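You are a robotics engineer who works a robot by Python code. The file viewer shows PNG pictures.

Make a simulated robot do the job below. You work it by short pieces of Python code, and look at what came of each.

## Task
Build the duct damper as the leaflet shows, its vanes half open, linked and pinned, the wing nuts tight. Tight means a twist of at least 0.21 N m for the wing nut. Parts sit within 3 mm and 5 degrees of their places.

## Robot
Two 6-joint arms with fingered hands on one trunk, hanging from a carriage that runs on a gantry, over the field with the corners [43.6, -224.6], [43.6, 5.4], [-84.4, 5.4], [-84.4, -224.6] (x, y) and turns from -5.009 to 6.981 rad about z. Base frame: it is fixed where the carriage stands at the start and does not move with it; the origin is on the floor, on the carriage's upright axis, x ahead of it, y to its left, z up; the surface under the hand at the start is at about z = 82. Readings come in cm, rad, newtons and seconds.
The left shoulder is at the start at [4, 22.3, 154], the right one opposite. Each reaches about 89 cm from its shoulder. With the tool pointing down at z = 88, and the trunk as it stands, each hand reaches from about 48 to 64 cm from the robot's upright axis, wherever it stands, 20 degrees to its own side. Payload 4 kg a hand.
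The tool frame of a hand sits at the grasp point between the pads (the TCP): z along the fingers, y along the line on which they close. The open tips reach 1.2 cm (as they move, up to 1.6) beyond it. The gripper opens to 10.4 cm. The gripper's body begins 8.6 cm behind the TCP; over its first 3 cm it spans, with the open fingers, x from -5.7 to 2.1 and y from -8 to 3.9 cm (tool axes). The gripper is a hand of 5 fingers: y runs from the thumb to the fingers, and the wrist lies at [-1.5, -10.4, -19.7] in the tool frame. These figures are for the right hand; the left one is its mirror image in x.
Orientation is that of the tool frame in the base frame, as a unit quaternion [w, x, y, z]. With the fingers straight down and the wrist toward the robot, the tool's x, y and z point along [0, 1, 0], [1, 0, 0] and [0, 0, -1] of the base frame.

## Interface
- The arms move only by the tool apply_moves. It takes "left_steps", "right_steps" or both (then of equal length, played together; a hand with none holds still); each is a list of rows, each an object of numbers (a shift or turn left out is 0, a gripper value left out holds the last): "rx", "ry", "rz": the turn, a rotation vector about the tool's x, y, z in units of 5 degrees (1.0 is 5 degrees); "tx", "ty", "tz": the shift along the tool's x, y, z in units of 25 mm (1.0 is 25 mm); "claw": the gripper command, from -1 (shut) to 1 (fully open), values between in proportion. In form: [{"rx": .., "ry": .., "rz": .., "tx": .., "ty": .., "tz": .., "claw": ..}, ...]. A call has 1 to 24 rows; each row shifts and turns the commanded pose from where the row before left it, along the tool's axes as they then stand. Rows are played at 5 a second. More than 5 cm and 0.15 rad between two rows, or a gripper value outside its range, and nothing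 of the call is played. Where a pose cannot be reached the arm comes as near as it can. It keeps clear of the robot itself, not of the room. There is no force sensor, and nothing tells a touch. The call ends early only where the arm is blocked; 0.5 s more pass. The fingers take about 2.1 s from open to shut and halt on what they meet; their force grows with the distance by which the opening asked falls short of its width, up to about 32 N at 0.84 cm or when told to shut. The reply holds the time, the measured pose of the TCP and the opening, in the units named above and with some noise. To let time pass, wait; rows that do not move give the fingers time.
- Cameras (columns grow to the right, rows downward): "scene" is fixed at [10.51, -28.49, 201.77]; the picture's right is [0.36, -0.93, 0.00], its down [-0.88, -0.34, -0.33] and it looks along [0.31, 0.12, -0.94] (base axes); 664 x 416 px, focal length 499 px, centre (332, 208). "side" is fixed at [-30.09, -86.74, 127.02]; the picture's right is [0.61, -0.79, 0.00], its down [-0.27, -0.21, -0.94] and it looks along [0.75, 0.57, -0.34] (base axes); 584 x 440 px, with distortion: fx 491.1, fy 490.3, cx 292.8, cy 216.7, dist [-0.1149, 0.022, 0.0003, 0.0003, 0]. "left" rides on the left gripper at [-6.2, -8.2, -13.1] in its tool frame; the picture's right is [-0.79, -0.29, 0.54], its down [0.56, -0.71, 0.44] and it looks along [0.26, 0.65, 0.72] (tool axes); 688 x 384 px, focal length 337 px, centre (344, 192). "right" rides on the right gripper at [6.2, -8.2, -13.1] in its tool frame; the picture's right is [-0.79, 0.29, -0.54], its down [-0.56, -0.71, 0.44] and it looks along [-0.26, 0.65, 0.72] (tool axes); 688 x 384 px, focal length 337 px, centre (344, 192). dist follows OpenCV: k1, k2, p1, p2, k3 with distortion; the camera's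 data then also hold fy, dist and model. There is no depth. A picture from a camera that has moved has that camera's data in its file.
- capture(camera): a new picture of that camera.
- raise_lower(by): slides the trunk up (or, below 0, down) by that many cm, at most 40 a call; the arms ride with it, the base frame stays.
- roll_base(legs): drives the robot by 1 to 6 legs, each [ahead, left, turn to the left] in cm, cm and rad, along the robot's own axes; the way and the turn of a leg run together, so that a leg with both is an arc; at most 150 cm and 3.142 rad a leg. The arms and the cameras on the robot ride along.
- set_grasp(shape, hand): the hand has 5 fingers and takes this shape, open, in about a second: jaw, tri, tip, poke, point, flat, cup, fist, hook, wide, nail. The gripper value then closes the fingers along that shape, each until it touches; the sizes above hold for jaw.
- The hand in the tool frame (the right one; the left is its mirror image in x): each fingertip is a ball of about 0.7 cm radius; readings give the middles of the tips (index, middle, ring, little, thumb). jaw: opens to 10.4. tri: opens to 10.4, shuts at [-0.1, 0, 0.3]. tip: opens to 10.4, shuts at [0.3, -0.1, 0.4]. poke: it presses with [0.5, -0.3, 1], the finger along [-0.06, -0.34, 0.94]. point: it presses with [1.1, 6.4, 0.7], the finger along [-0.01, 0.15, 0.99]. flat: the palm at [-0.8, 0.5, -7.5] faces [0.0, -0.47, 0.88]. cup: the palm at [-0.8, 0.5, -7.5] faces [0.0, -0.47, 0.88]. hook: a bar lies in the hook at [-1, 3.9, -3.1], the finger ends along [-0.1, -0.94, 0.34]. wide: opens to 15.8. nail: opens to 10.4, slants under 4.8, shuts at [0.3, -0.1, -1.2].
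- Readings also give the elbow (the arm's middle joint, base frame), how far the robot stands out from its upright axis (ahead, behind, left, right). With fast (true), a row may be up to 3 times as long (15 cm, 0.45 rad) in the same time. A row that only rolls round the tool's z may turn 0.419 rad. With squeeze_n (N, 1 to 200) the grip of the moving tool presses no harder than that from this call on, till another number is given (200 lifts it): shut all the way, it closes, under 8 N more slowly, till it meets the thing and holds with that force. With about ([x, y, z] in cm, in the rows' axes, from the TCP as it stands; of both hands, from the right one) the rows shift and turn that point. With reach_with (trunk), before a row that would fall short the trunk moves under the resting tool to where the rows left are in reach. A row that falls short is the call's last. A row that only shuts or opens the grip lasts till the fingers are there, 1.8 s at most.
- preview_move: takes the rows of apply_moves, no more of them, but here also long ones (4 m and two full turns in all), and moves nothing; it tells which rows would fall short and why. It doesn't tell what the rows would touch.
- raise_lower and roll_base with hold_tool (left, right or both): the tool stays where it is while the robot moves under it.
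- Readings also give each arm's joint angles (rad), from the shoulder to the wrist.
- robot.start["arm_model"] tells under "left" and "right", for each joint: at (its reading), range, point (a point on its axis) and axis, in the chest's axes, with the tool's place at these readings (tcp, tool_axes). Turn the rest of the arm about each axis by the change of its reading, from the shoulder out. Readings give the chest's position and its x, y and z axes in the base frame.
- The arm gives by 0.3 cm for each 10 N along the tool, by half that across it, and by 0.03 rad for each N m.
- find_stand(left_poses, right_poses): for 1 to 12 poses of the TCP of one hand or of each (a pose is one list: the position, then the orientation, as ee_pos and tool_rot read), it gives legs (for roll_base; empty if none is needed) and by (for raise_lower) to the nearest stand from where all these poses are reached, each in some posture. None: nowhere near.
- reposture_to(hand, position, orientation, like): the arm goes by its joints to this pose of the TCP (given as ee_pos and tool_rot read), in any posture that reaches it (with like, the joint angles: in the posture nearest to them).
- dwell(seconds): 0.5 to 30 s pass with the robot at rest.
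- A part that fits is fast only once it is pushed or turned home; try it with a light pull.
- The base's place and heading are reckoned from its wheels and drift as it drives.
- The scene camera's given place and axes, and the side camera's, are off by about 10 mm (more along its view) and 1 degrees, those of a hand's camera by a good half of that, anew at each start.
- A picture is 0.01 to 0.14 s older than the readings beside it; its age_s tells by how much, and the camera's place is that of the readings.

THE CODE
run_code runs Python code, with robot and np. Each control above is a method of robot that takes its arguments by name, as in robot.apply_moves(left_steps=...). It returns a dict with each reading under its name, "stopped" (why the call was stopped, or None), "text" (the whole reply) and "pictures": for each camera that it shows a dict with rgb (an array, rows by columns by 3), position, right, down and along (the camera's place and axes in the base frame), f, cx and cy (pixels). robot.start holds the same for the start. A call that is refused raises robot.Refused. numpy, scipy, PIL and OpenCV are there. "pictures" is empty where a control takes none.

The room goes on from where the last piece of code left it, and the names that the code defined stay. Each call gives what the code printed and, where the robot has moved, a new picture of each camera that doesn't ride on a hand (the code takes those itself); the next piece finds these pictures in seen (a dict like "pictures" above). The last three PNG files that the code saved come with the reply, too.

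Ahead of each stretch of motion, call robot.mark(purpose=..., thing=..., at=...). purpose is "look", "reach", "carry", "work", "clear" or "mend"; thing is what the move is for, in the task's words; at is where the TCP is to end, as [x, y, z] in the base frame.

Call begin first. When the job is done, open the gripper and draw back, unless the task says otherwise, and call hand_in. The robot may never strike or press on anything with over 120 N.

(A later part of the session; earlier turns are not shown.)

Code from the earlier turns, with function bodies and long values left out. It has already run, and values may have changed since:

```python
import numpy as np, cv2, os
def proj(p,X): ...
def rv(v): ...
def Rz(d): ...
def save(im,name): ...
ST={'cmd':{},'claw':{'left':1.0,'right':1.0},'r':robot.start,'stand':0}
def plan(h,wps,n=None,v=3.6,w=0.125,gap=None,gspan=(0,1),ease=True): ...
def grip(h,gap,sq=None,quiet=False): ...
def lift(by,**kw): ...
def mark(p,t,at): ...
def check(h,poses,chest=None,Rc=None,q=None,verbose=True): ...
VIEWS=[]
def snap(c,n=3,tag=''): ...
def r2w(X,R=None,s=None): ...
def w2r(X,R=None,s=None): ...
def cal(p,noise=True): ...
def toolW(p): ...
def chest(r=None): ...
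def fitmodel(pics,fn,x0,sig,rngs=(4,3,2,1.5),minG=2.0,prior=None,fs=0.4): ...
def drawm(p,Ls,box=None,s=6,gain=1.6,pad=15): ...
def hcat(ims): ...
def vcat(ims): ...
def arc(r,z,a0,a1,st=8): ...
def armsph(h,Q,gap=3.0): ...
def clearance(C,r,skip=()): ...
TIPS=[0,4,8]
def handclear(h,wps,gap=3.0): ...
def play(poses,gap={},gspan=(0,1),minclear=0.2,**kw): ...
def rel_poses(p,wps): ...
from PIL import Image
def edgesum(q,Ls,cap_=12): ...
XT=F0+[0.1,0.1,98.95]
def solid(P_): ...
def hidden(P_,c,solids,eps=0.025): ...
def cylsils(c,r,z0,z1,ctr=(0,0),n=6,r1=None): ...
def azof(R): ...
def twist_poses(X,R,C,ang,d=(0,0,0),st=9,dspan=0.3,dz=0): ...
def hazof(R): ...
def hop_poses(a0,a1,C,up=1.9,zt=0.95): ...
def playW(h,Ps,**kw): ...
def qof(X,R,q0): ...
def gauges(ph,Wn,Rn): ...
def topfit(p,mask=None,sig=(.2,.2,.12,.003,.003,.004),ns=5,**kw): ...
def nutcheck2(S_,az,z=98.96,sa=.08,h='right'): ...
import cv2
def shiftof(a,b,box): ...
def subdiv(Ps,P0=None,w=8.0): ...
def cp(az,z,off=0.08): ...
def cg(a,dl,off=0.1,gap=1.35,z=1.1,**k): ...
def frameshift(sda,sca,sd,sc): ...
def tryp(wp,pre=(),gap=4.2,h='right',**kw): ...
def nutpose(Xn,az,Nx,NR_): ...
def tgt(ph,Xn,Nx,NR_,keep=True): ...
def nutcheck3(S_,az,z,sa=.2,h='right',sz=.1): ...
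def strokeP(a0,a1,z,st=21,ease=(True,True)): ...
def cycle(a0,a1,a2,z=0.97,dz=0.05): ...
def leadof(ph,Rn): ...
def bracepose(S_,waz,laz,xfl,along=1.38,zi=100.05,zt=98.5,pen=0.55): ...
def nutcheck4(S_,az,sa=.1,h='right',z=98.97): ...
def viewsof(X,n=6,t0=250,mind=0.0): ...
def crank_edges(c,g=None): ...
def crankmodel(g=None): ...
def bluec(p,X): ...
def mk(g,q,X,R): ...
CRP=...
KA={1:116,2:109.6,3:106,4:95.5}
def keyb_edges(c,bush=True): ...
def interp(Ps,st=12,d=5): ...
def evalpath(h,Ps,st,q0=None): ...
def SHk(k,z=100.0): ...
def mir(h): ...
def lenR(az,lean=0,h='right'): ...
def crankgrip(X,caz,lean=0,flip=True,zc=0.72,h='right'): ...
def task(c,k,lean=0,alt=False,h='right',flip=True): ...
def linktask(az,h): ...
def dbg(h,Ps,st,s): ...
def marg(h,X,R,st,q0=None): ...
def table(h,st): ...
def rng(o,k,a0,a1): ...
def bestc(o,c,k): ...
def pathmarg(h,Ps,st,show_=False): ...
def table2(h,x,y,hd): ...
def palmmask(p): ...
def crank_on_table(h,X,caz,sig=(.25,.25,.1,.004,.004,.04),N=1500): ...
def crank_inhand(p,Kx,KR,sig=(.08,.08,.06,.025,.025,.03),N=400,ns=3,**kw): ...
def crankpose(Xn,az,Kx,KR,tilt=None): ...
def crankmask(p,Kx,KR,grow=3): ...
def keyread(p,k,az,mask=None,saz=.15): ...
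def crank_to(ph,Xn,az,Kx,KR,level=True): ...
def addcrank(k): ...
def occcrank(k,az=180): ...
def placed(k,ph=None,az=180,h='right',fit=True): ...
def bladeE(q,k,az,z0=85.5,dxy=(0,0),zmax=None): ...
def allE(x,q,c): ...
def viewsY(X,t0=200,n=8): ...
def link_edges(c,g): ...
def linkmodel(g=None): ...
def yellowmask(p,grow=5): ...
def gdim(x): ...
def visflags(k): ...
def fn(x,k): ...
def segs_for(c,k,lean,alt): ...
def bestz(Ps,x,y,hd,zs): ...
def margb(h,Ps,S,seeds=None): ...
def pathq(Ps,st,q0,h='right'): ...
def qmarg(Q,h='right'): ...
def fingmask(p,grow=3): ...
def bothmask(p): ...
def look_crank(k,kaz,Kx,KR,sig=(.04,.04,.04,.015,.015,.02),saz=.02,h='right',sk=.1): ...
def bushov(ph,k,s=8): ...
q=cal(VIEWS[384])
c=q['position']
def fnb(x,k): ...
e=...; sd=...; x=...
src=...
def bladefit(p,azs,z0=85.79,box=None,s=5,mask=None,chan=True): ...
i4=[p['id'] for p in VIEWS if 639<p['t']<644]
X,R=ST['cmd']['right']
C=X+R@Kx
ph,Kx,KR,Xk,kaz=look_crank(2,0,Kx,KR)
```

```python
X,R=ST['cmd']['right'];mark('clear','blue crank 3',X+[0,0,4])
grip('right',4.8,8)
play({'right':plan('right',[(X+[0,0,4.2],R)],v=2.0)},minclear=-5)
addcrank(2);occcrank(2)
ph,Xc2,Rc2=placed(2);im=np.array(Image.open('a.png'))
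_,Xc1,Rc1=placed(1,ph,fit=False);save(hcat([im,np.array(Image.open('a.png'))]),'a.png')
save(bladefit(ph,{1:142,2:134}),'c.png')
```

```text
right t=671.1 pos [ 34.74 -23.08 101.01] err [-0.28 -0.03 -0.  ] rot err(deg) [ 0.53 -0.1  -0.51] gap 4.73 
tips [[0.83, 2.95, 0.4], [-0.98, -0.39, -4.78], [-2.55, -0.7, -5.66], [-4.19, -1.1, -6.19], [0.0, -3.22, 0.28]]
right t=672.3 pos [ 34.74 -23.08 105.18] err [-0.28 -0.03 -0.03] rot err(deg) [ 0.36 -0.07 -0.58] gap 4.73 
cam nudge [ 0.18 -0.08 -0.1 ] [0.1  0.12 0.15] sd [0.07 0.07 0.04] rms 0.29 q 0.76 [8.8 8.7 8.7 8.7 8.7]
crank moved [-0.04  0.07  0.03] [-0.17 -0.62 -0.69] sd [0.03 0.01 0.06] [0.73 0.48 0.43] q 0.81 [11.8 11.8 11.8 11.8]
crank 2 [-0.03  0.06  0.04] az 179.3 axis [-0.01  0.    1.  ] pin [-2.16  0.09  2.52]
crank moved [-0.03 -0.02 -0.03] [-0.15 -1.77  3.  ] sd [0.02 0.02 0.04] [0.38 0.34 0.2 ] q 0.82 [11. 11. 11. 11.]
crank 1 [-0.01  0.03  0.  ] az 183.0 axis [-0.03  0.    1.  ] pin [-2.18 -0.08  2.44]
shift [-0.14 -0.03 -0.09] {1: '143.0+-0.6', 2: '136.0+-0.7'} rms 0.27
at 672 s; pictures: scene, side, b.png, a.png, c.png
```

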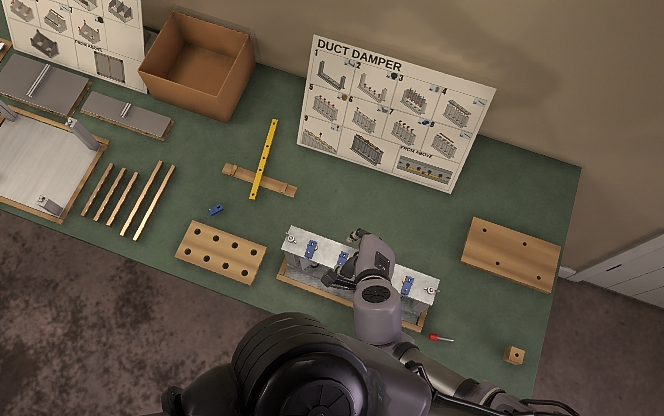

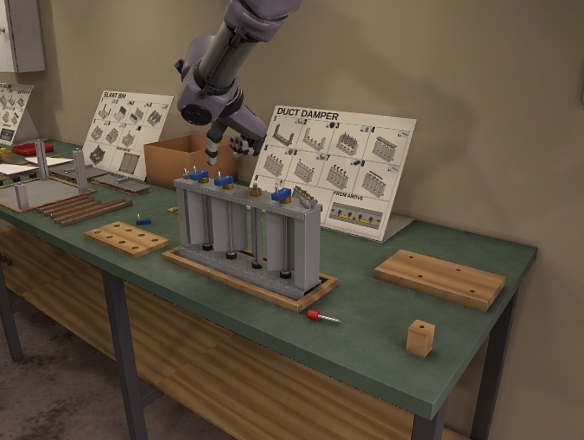

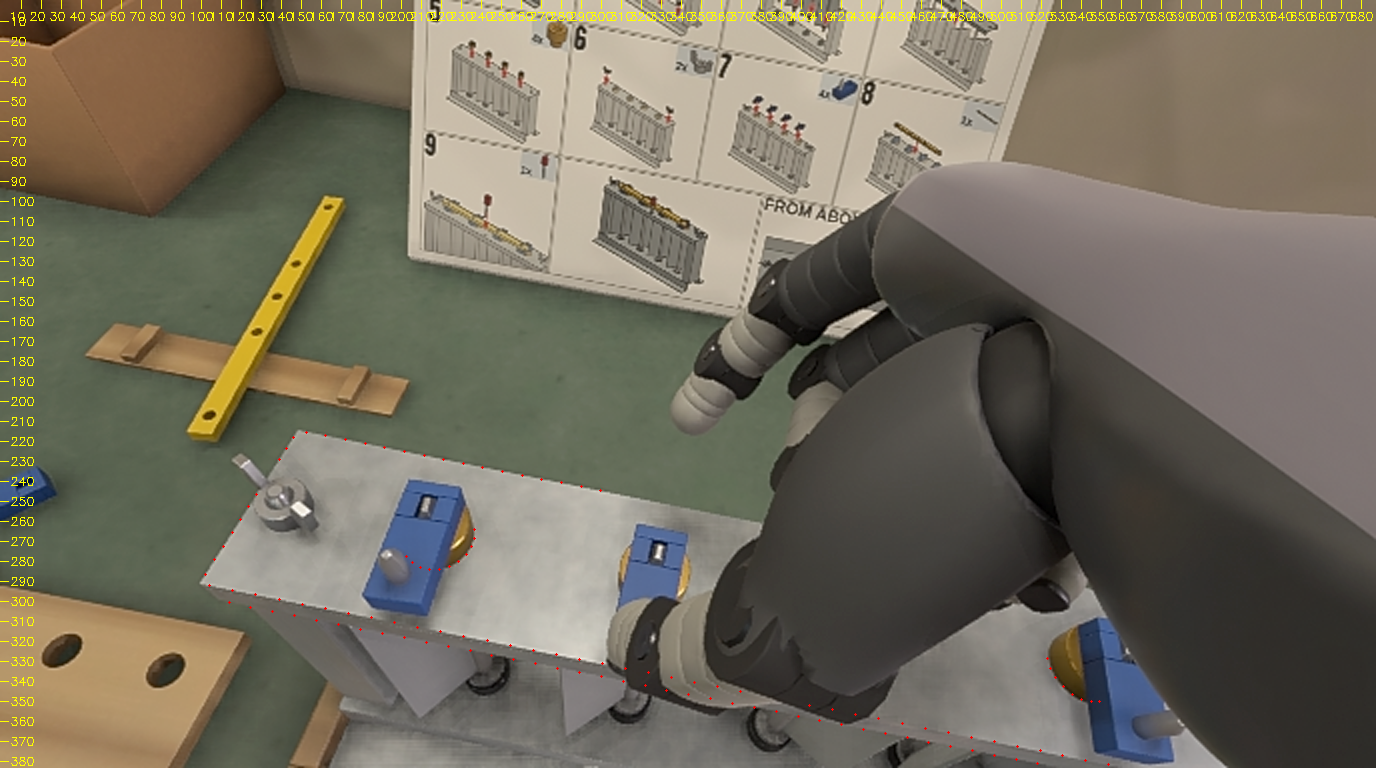

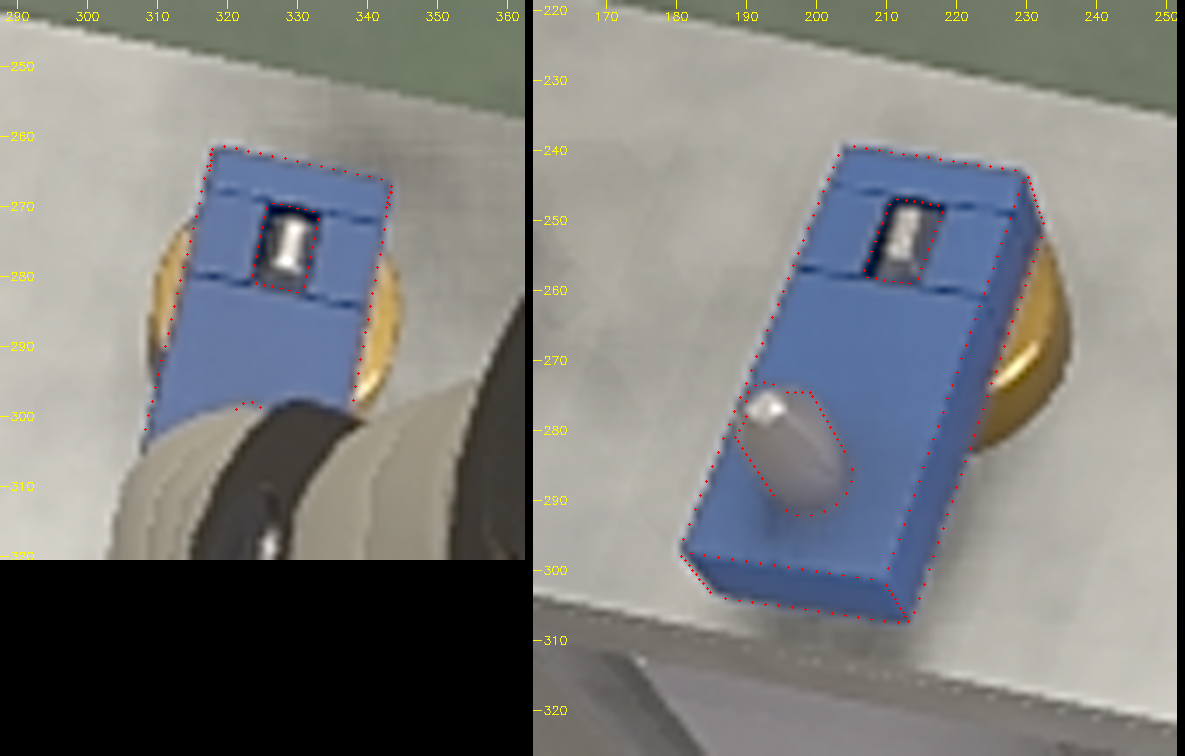

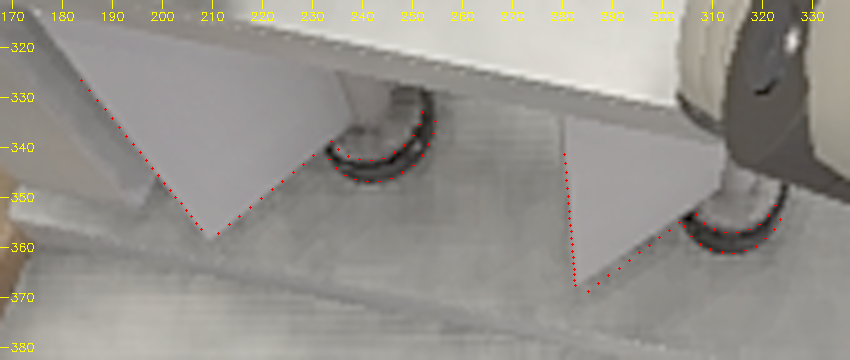

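```python
KA[3]=104.0
ch,Rch=r2w(*chest());hd=azof(Rch);print(ch,hd);zs=[138,140,142,144,156,158,160,162];S=[(ch[0],ch[1],z,hd) for z in zs];print(zs)
for ln in(0,5,10,15,20):
    a,b=segs_for(1,3,ln,False);print(ln,margb('right',a,S)[0][:4].round(2),margb('right',b,S)[0][4:].round(2),handclear('right',b,3.1))
def armclear(Q,st,h='right',gap=4.8):
    C,r=armsph(h,Q,gap);C=C@Rz(st[3]).T+np.array(st[:3]);D,names=clearance(C,r);D[:,TIPS]+=0.8;D[:,4:8]=9;i=np.unravel_index(D.argmin(),D.shape);D2=D[:,36:];j=np.unravel_index(D2.argmin(),D2.shape)
    return (round(D[i],2),i[0],i[1],names[i[2]]),(round(D2[j],2),j[0],j[1]+36,names[j[2]])
a,b=segs_for(1,3,10,False);m,QB=margb('right',a,S);print(armclear(QB[1],S[1]),np.degrees(QB[1]).round(0))
```

```text
[-11.5  -18.13 157.37] 59.48266838763157
[138, 140, 142, 144, 156, 158, 160, 162]
0 [ 0.22  0.23  0.1  -0.08] [0.01 0.06 0.12 0.18] (0.78, 18, 0, 'B3')
5 [0.21 0.22 0.23 0.09] [0.07 0.13 0.18 0.24] (0.78, 18, 0, 'B3')
10 [0.2  0.21 0.22 0.21] [0.07 0.12 0.17 0.22] (0.73, 0, 4, 'B3')
15 [0.19 0.2  0.21 0.22] [0.03 0.09 0.14 0.19] (0.56, 45, 26, 'P4')
20 [0.19 0.2  0.2  0.21] [0.   0.06 0.12 0.1 ] (-0.07, 45, 26, 'P4')
((np.float64(0.92), np.int64(0), np.int64(8), 'table'), (np.float64(10.89), np.int64(0), np.int64(36), 'rack')) [[ 23. -10.   0.  50. -48. -83. 123.]
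 [ 22. -11.   0.  60. -48. -89. 118.]]
at 672 s; pictures: none, as the robot has not moved
```

```python
G=crankgrip(*CRP[1],8,True,zc=0.85);dz=ch[2]-144
P,Q=tryp([w2r([37,-10,106.5],lenR(-12,17)),w2r([39.2,4,104],lenR(-30,10)),w2r(G[0]+[0.2,0,3.3+dz],G[1])],gap=4.8)
mark('reach','blue crank 4',w2r(G[0]))
play({'right':P});lift(-dz)
ph,Xc,Rc=crank_on_table('right',*CRP[1],sig=(.35,.35,.1,.004,.004,.04),N=2500);save(ph['rgb'],'b.png')
```

```text
right max err 0.01 margins [0.2  0.24 0.45 2.04 0.51 0.84] min|q5| 0.76 max dq 0.24 end [ 0.44 -0.17  0.    0.81 -0.81 -1.45  2.16]
12 rows
right clearance 2.97 row 1 sphere 8 P1
right t=675.2 pos [ 40.33  12.19 100.39] err [ 0.2  -0.09  0.44] rot err(deg) [ 0.37 -0.04 -0.73] gap 4.72 
left t=677.3 pos [-21.41  42.63 106.77] err [ 0.3  -0.27  0.06] rot err(deg) [ 0.27  0.09 -0.22] gap 3.36 
right t=677.3 pos [40.36 12.14 87.1 ] err [ 0.23 -0.14  0.52] rot err(deg) [ 0.46 -0.   -0.51] gap 4.72 
crank moved [-0.32  0.15  0.08] [ 0.05 -0.06 -0.07] sd [0.01 0.02 0.05] [0.21 0.21 0.2 ] q 0.90 [11.1 11.1 11.1 11.1]
crank [40.43 12.25 82.23] az 142.5 line in crank frame [array([-2.21, -0.17,  4.68]), array([ 2.7 , -0.21,  4.71])] tips [0.83 2.95 0.4 ] [ 0.   -3.22  0.28]
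at 677 s; pictures: scene, side, a.png, b.png
```

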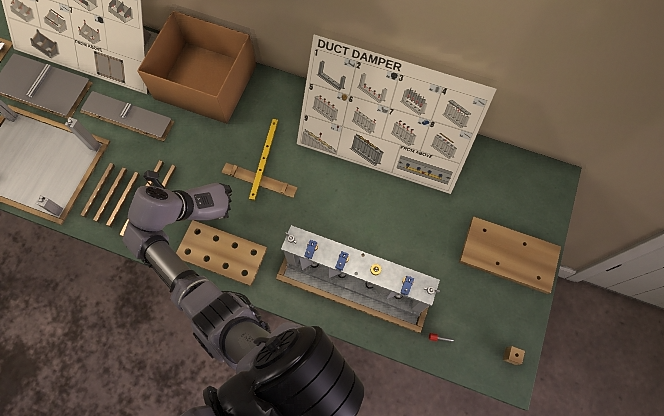

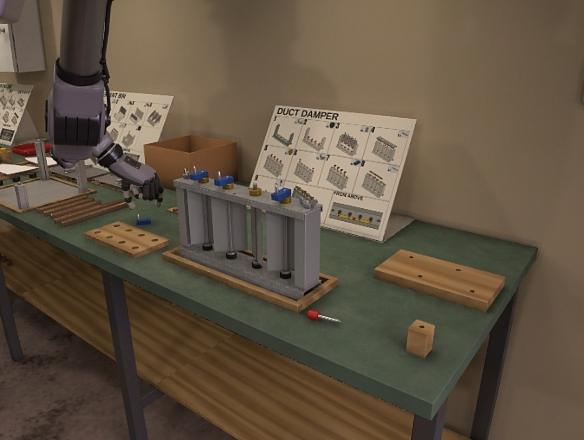

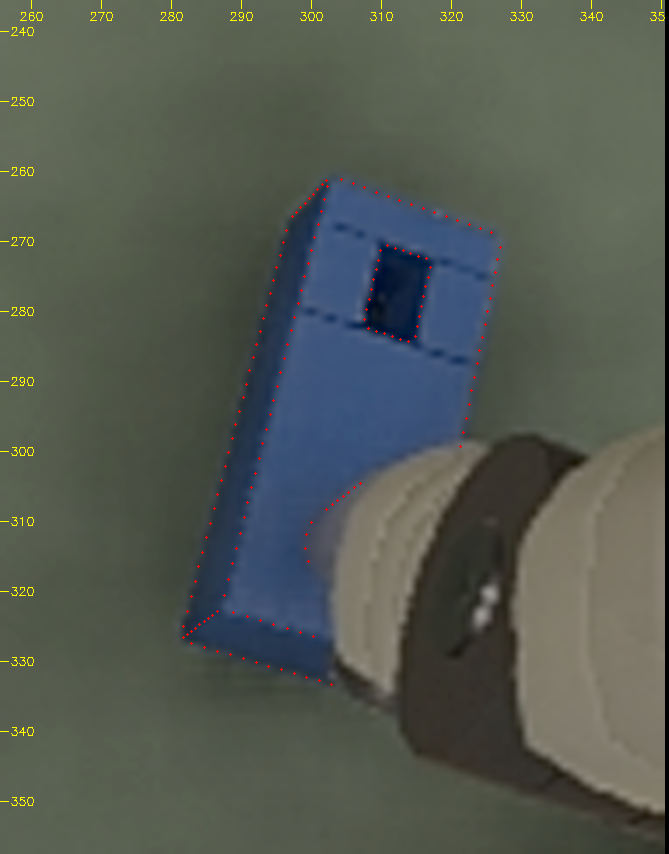

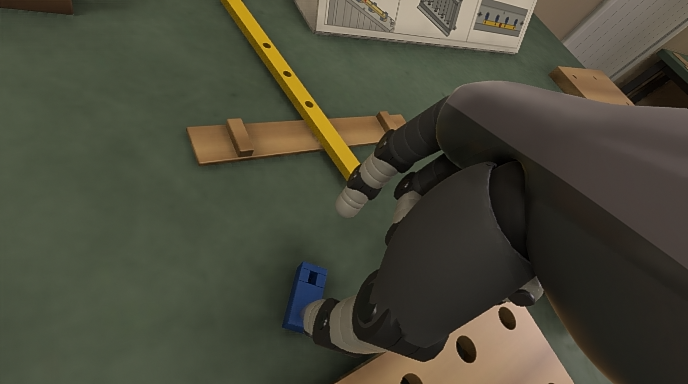

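```python
G=crankgrip(Xc,azof(Rc),8,True,zc=0.85)
Ps=rel_poses(ph,[(G[0]+[0.2,-0.15,2.5],G[1]),(G[0]+[0,0,1.2],G[1]),(G[0]+[0,0,0.3],G[1]),G])
play({'right':Ps},minclear=-5)
ph,Xc,Rc=crank_on_table('right',Xc,azof(Rc),sig=(.15,.15,.1,.004,.004,.02),N=600)
```

```text
right clearance 0.25 row 3 sphere 4 table
right t=678.6 pos [39.85 12.51 83.43] err [ 0.43 -0.09  0.69] rot err(deg) [ 0.81 -0.2  -0.56] gap 4.72 
crank moved [ 0.08 -0.02  0.11] [ 0.1  -0.06  0.03] sd [0.01 0.02 0.03] [0.19 0.18 0.17] q 0.93 [11.3 11.3 11.3 11.3]
crank [40.51 12.23 82.34] az 142.6 line in crank frame [array([-1.45, -0.1 ,  0.88]), array([ 3.46, -0.1 ,  0.89])] tips [0.83 2.95 0.4 ] [ 0.   -3.22  0.28]
at 679 s; pictures: scene, side, a.png
```

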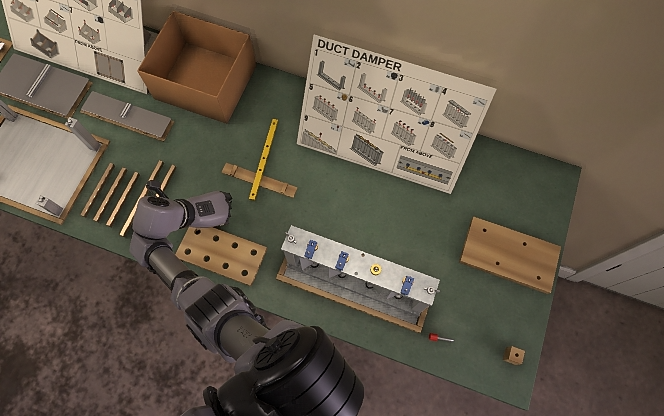

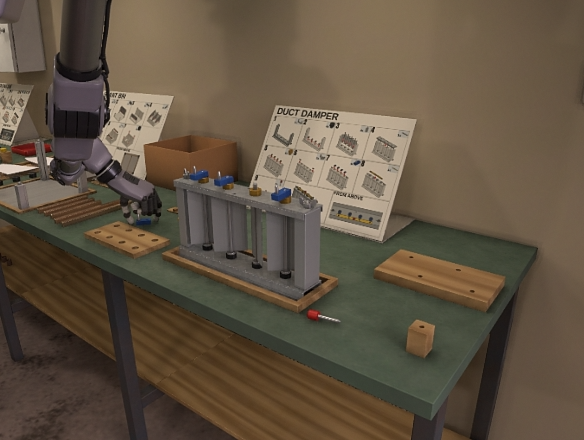

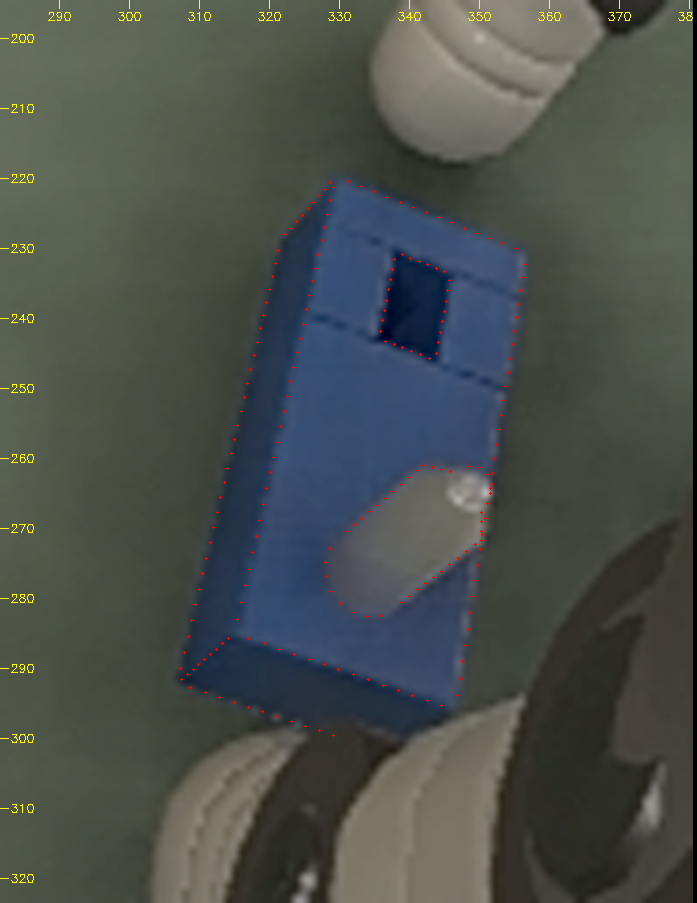

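```python
Xw,Rw=toolW(ph);Kx0,KR0=Rw.T@(Xc-Xw),Rw.T@Rc
grip('right',2.6,8)
ph=snap('right',4);Kx,KR,im=crank_inhand(ph,Kx0,KR0,sig=(.12,.15,.08,.03,.03,.04),N=800);save(im,'a.png');print(Kx,(Rw@KR)[:,2])
```

```text
right t=679.9 pos [39.81 12.49 83.39] err [ 0.39 -0.11  0.65] rot err(deg) [ 0.77 -0.09 -0.56] gap 3.16 
tips [[0.71, 2.17, 0.35], [-1.0, -0.3, -5.2], [-2.58, -0.68, -6.06], [-4.18, -1.03, -6.53], [-0.05, -2.33, 0.36]]
crank moved [-0.03  0.05 -0.11] [ 0.6  -0.49 -2.21] sd [0.02 0.03 0.05] [0.39 0.35 0.24] q 0.91 [11.4 11.4 11.4]
tips in crank frame [array([-1.27, -0.02,  0.84]), array([ 3.29, -0.15,  0.68])]
[0.32 0.92 1.13] [0.01 0.   1.  ]
at 680 s; pictures: scene, side, a.png
```

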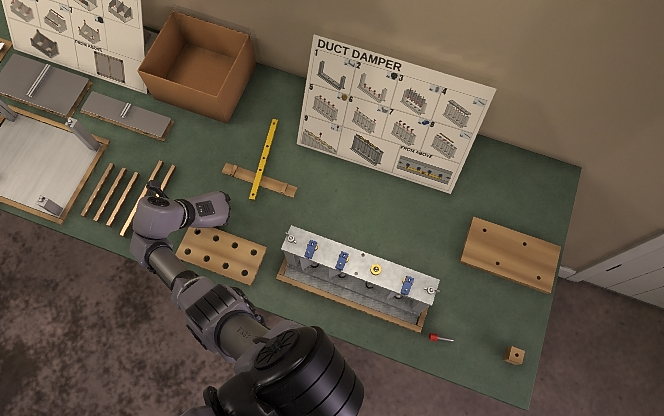

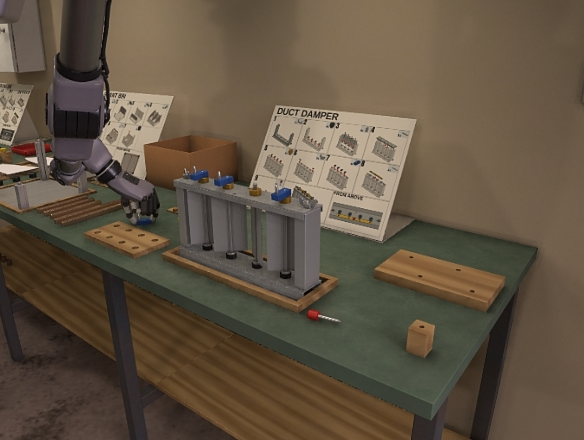

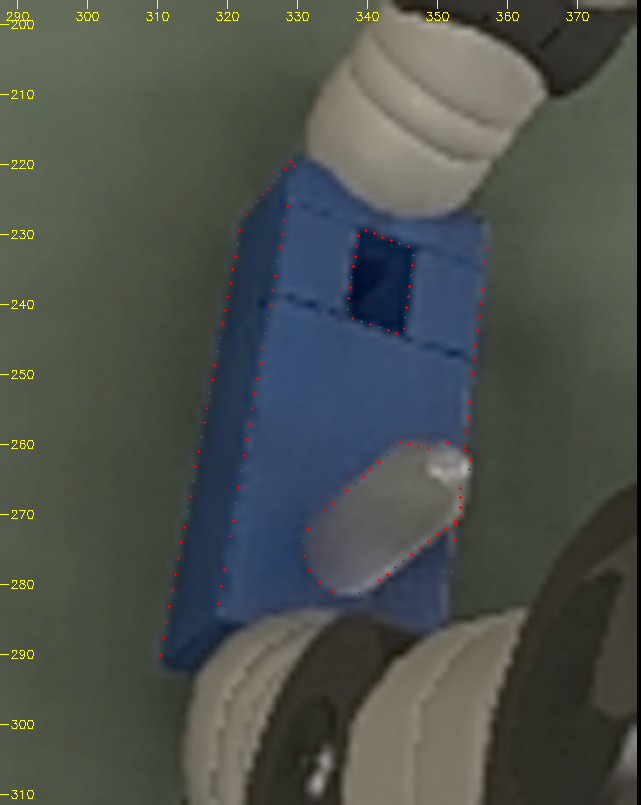

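```python
T=crankpose(SHk(3,102.9),KA[3],Kx,KR)
mark('carry','blue crank 4',w2r(crankpose(SHk(3,100.05),KA[3],Kx,KR)[0]))
lift(16.5)
X0,R0w=r2w(*ST['cmd']['right'])
wp=[w2r([39.5,0,105],lenR(-48,8)),w2r([38,-17,106.5],lenR(-66,8)),w2r(T[0]+[0.8,1.5,1.6],T[1]),w2r(T[0]+[0.25,0.05,0],T[1])]
P,Q=tryp(wp,gap=3.1,v=3.4,w=0.115)
play({'right':P},minclear=1.0)
ph,Kx,KR,Xk,kaz=look_crank(3,KA[3],Kx,KR,sig=(.06,.06,.06,.04,.04,.03),saz=.05)
```

```text
left t=682.5 pos [-21.49  42.64 123.09] err [ 0.22 -0.26 -0.12] rot err(deg) [ 0.13  0.01 -0.34] gap 3.36 
right t=682.5 pos [39.66 12.51 99.73] err [ 0.24 -0.09  0.49] rot err(deg) [ 0.77 -0.09 -0.56] gap 3.16 
right max err 0.01 margins [0.64 0.24 0.62 2.05 0.07 0.33] min|q5| 1.39 max dq 0.21 end [-0.51  0.28  0.    1.87 -0.18 -1.87  2.68]
15 rows
right clearance 2.35 row 14 sphere 4 S3
right t=686.0 pos [ 34.91 -28.69 104.06] err [-0.27 -0.17  0.1 ] rot err(deg) [ 0.62 -0.3  -0.56] gap 3.15 
crank moved [0.05 0.01 0.06] [0.34 0.72 1.86] sd [0.02 0.03 0.04] [0.38 0.34 0.23] q 0.82 [10.9 10.9]
tips in crank frame [array([-1.25, -0.04,  0.92]), array([ 3.38, -0.06,  0.74])]
cam nudge [ 0.06 -0.02 -0.13] [ 0.08 -0.12  0.07] sd [0.06 0.04 0.05] rms 0.25 q 0.96 [11.5 11.5 11.5 11.5 11.5]
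key moved [-0.05 -0.06  0.02] [-0.01  0.02  0.43] sd [0.01 0.04 0.07] [0.17 0.17 2.69] q 0.98 [12. 12. 12. 12.]
key [-0.05 -0.06 -0.03] az 104.4 | slot - key [ 0.1  -0.14  2.79] axis [-0.02 -0.02  1.  ] crank az 101.8 diff -2.7
at 686 s; pictures: scene, side, a.png, b.png
```

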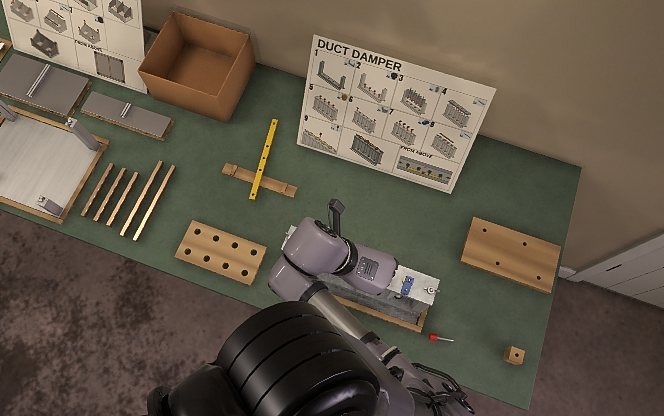

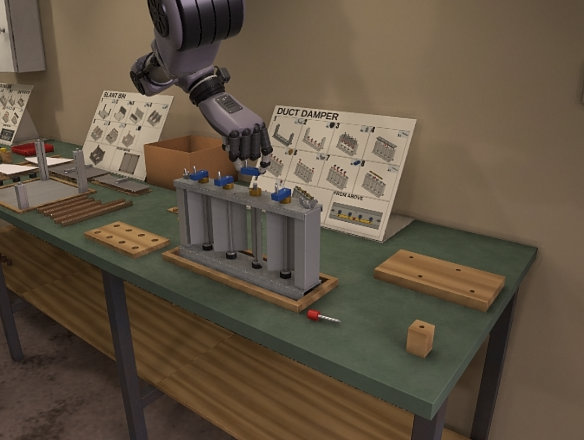

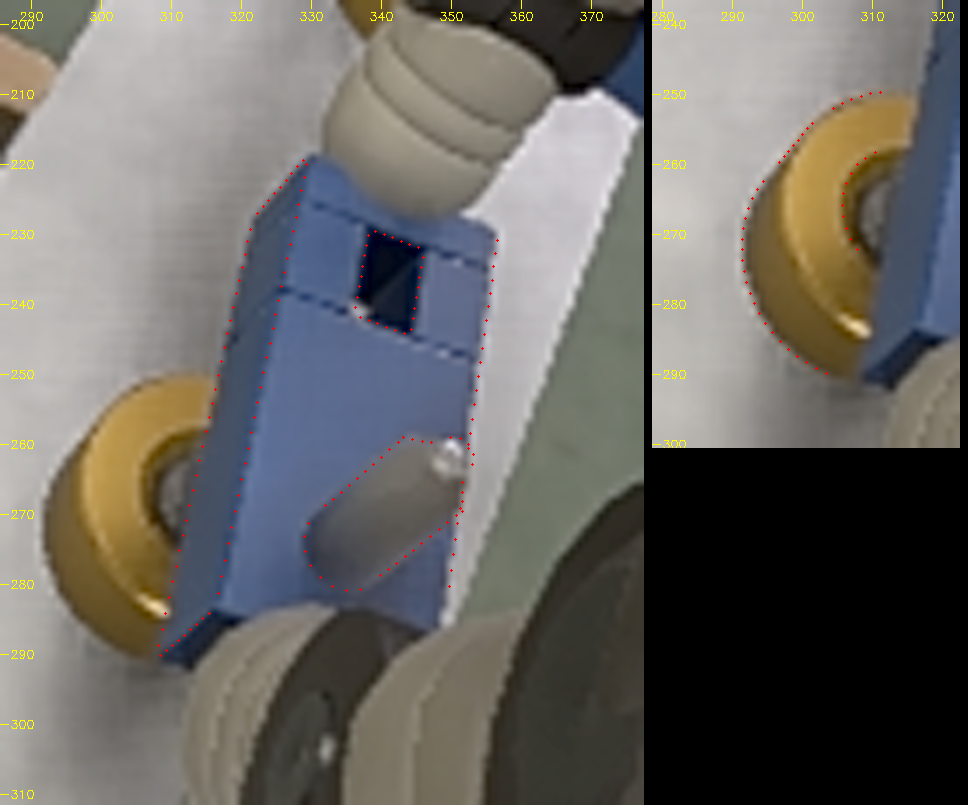

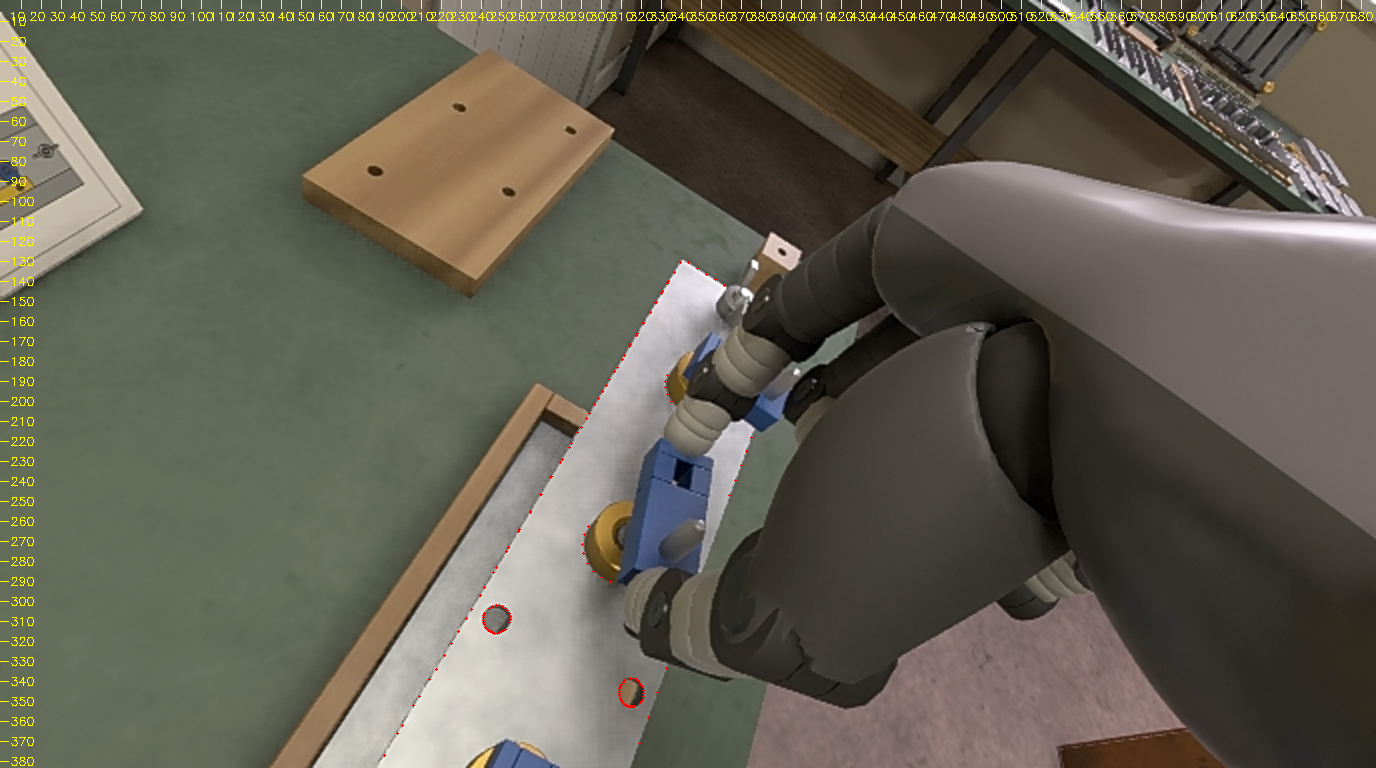

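```python
Xkey=Xk.copy()
T=crank_to(ph,Xkey+[0,0,1.55],104,Kx,KR)
play({'right':rel_poses(ph,[(T[0]+[0,0,0.7],T[1]),(T[0]+[0,0,0.2],T[1]),T])},minclear=-5)
ph,Kx,KR,Xk,kaz=look_crank(3,104,Kx,KR,sk=.08)
```

```text
right t=686.8 pos [ 34.77 -28.56 102.88] err [-0.29 -0.19  0.16] rot err(deg) [ 0.71 -0.09 -0.72] gap 3.15 
crank moved [-0.    0.01  0.01] [-0.13  0.3  -0.1 ] sd [0.01 0.02 0.03] [0.32 0.33 0.22] q 0.85 [10.9 10.9]
tips in crank frame [array([-1.24, -0.04,  0.92]), array([ 3.39, -0.06,  0.76])]
cam nudge [ 0.06 -0.1  -0.12] [ 0.03 -0.    0.  ] sd [0.06 0.03 0.05] rms 0.25 q 0.92 [11.4 11.4 11.4 11.4 11.4]
key moved [-0.05 -0.06  0.03] [-0.    0.02  0.05] sd [0.01 0.04 0.07] [0.17 0.17 1.13] q 0.97 [11.9 11.9 11.9 11.9]
key [-0.05 -0.06 -0.02] az 104.0 | slot - key [-0.02  0.    1.55] axis [-0.  0.  1.] crank az 104.0 diff -0.1
at 687 s; pictures: scene, side, a.png, b.png
```

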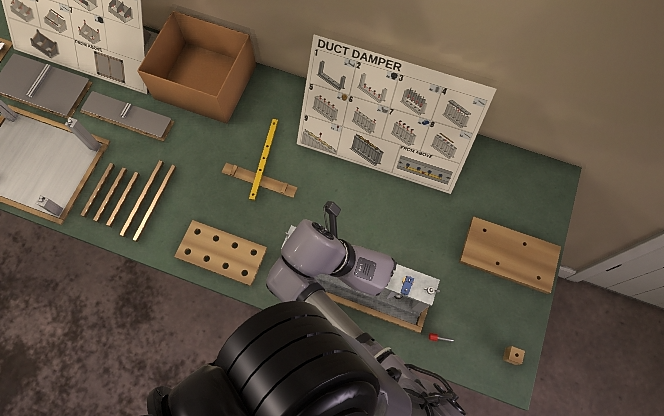

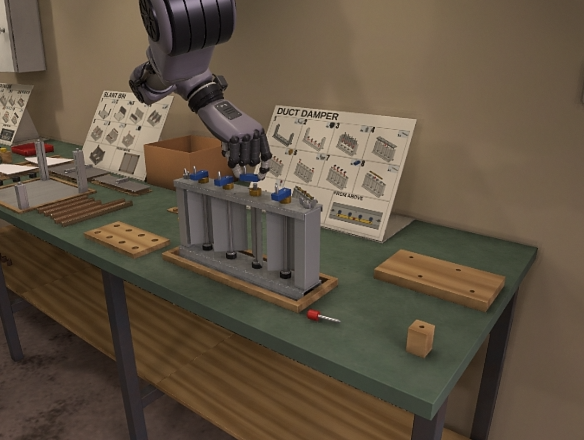

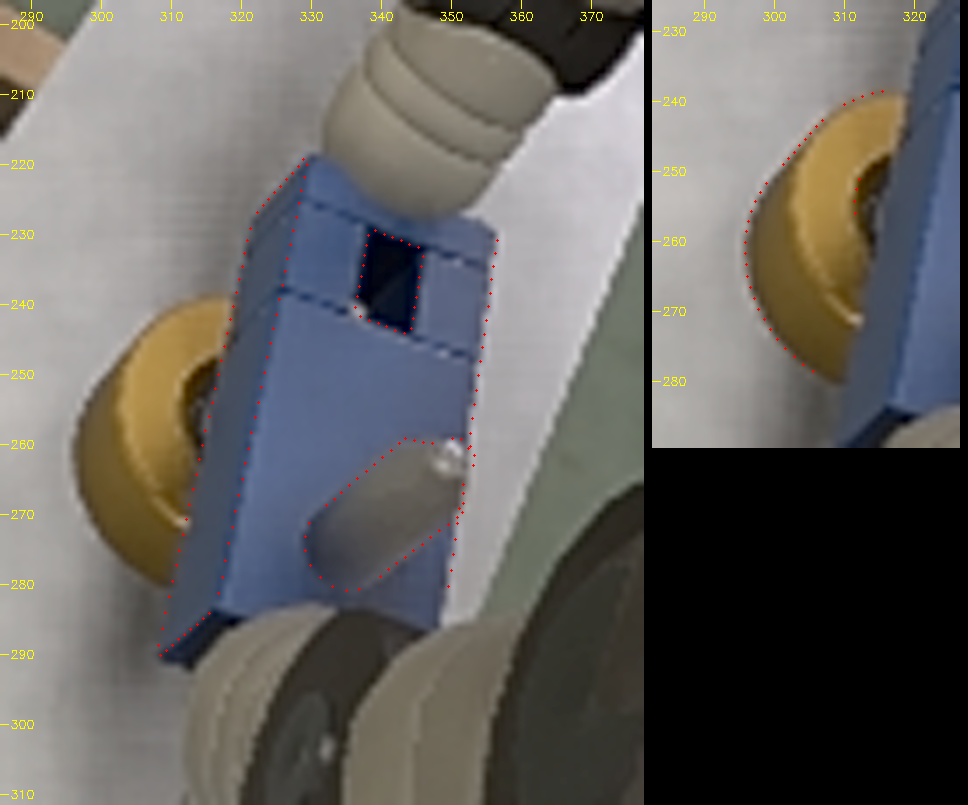

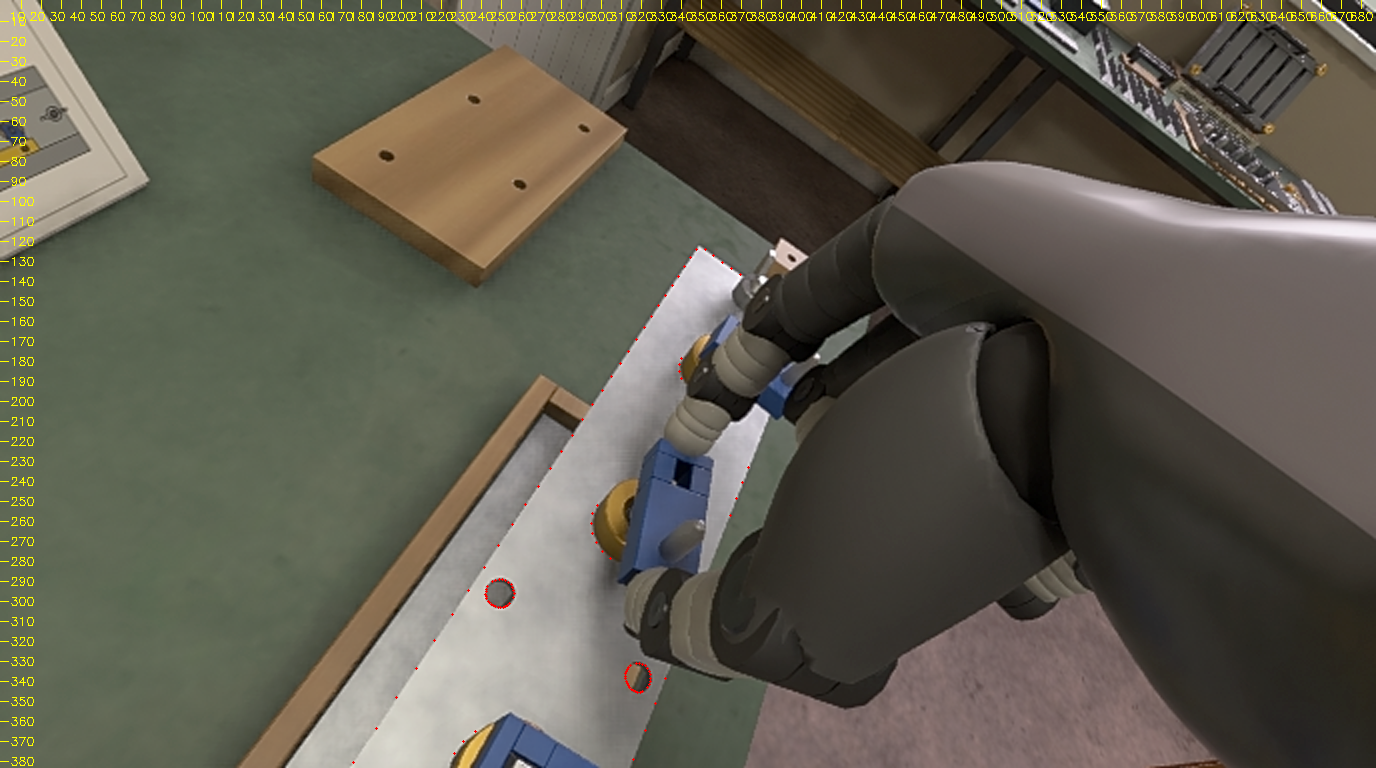

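```python
X,R=ST['cmd']['right'];X=X+[0.02,0,0]
play({'right':[(X-[0,0,.35],R),(X-[0,0,.7],R),(X-[0,0,0.95],R)]},minclear=-5)
ph,Kx,KR,Xk,kaz=look_crank(3,104,Kx,KR,sk=.08,sig=(.05,.05,.05,.03,.03,.02))
```

```text
right clearance 0.75 row 2 sphere 0 S3
right t=687.8 pos [ 34.79 -28.56 102.  ] err [-0.29 -0.19  0.23] rot err(deg) [ 0.48 -0.21 -0.62] gap 3.08 
crank moved [-0.06 -0.03  0.01] [-0.03 -0.04 -1.16] sd [0.01 0.02 0.03] [0.37 0.34 0.24] q 0.90 [10.9 10.9]
tips in crank frame [array([-1.23, -0.01,  0.94]), array([ 3.3 , -0.14,  0.8 ])]
cam nudge [ 0.   -0.06 -0.05] [0.06 0.06 0.07] sd [0.05 0.03 0.04] rms 0.24 q 0.92 [11.4 11.4 11.4 11.4 11.4]
key moved [-0.05 -0.06  0.04] [-0.    0.01  0.06] sd [0.01 0.04 0.07] [0.17 0.17 1.14] q 1.00 [12. 12. 12. 12.]
key [-0.05 -0.06 -0.01] az 104.1 | slot - key [-0.01  0.03  0.65] axis [0.   0.01 1.  ] crank az 105.1 diff 1.1
at 688 s; pictures: scene, side, a.png, b.png
```

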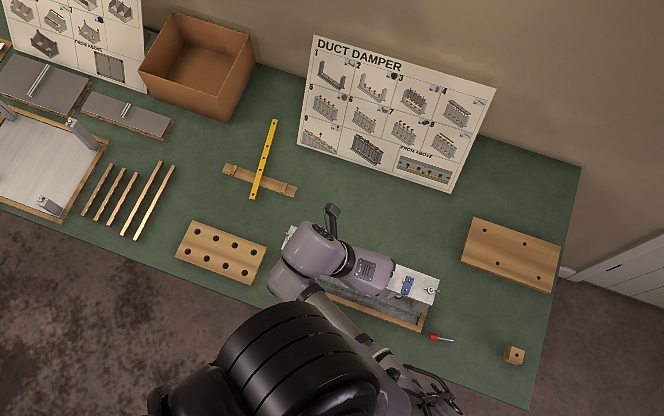

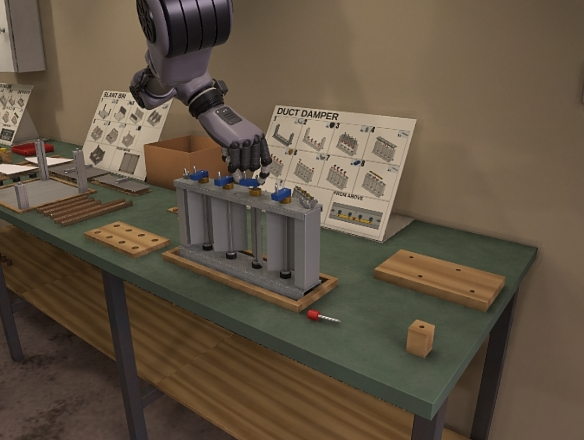

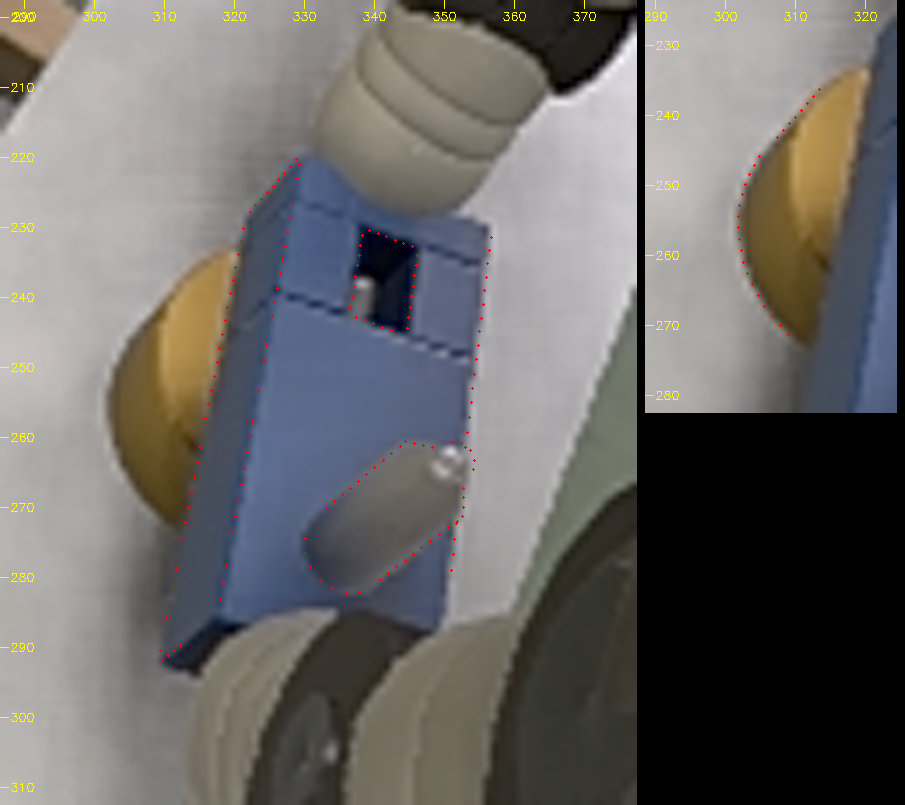

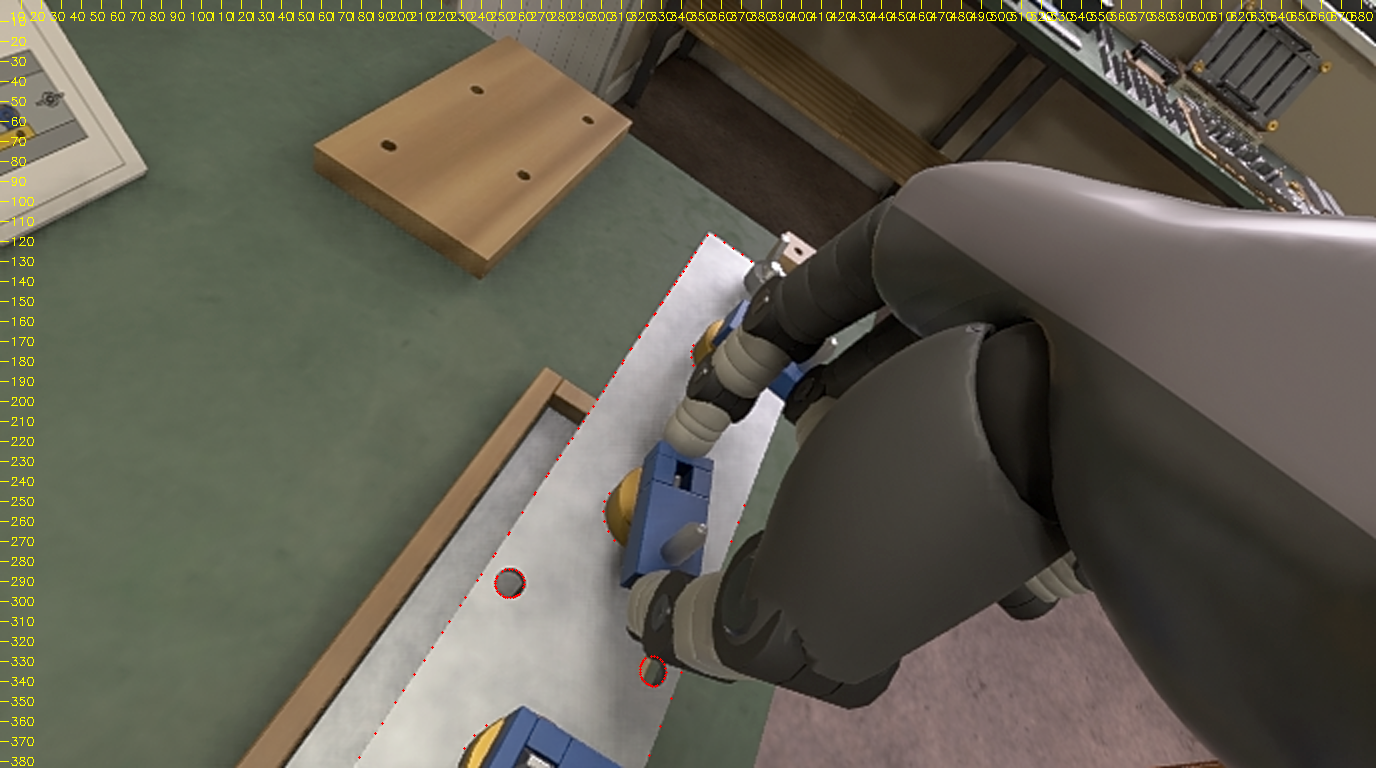

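```python
X,R=ST['cmd']['right'];X1=X-[0,0,.56];C=X1+R@Kx
Ps=[(X-[0,0,.33],R),(X1,R)]+twist_poses(X1,R,C,81.0,st=8,d=(0.05,0,0),dspan=1)
Q,E=check('right',Ps)
mark('work','blue crank 4',Ps[-1][0])
play({'right':Ps},minclear=0.3)
ph,Kx,KR,Xk,kaz=look_crank(3,0,Kx,KR,sig=(.06,.06,.05,.03,.03,.05))
save(bladefit(ph,{1:143,2:135,3:135}),'c.png')
```

```text
right max err 0.01 margins [0.21 0.61 0.69 2.18 0.2  0.38] min|q5| 0.71 max dq 0.11 end [-0.94  0.41  0.    1.78 -0.68 -0.71  2.01]
right clearance 0.70 row 1 sphere 0 S3
right t=691.1 pos [ 34.38 -29.84 101.34] err [-0.33 -0.16  0.13] rot err(deg) [ 0.82  0.06 -0.79] gap 3.04 
crank moved [-0.    0.01  0.02] [ 0.18 -0.46  1.94] sd [0.01 0.02 0.04] [0.39 0.33 0.23] q 0.85 [10.9 10.9]
tips in crank frame [array([-1.22, -0.08,  0.98]), array([ 3.35, -0.07,  0.85])]
cam nudge [ 0.02 -0.05 -0.14] [-0.07  0.16  0.21] sd [0.04 0.03 0.04] rms 0.31 q 0.75 [9.8 9.8 9.8 9.8 9.8]
key moved [0.03 0.04 0.  ] [-0.   -0.    0.03] sd [0.05 0.02 0.07] [0.17 0.17 1.14] q 1.00 [12. 12. 12. 12.]
key [ 0.03  0.04 -0.05] az 0.0 | slot - key [-0.08  0.07  0.08] axis [-0. -0.  1.] crank az -175.8 diff 4.2
shift [-0.14 -0.04 -0.07] {1: '143.0+-0.4', 2: '132.2+-0.4', 3: '133.1+-0.4'} rms 0.34
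at 691 s; pictures: scene, side, a.png, b.png, c.png
```

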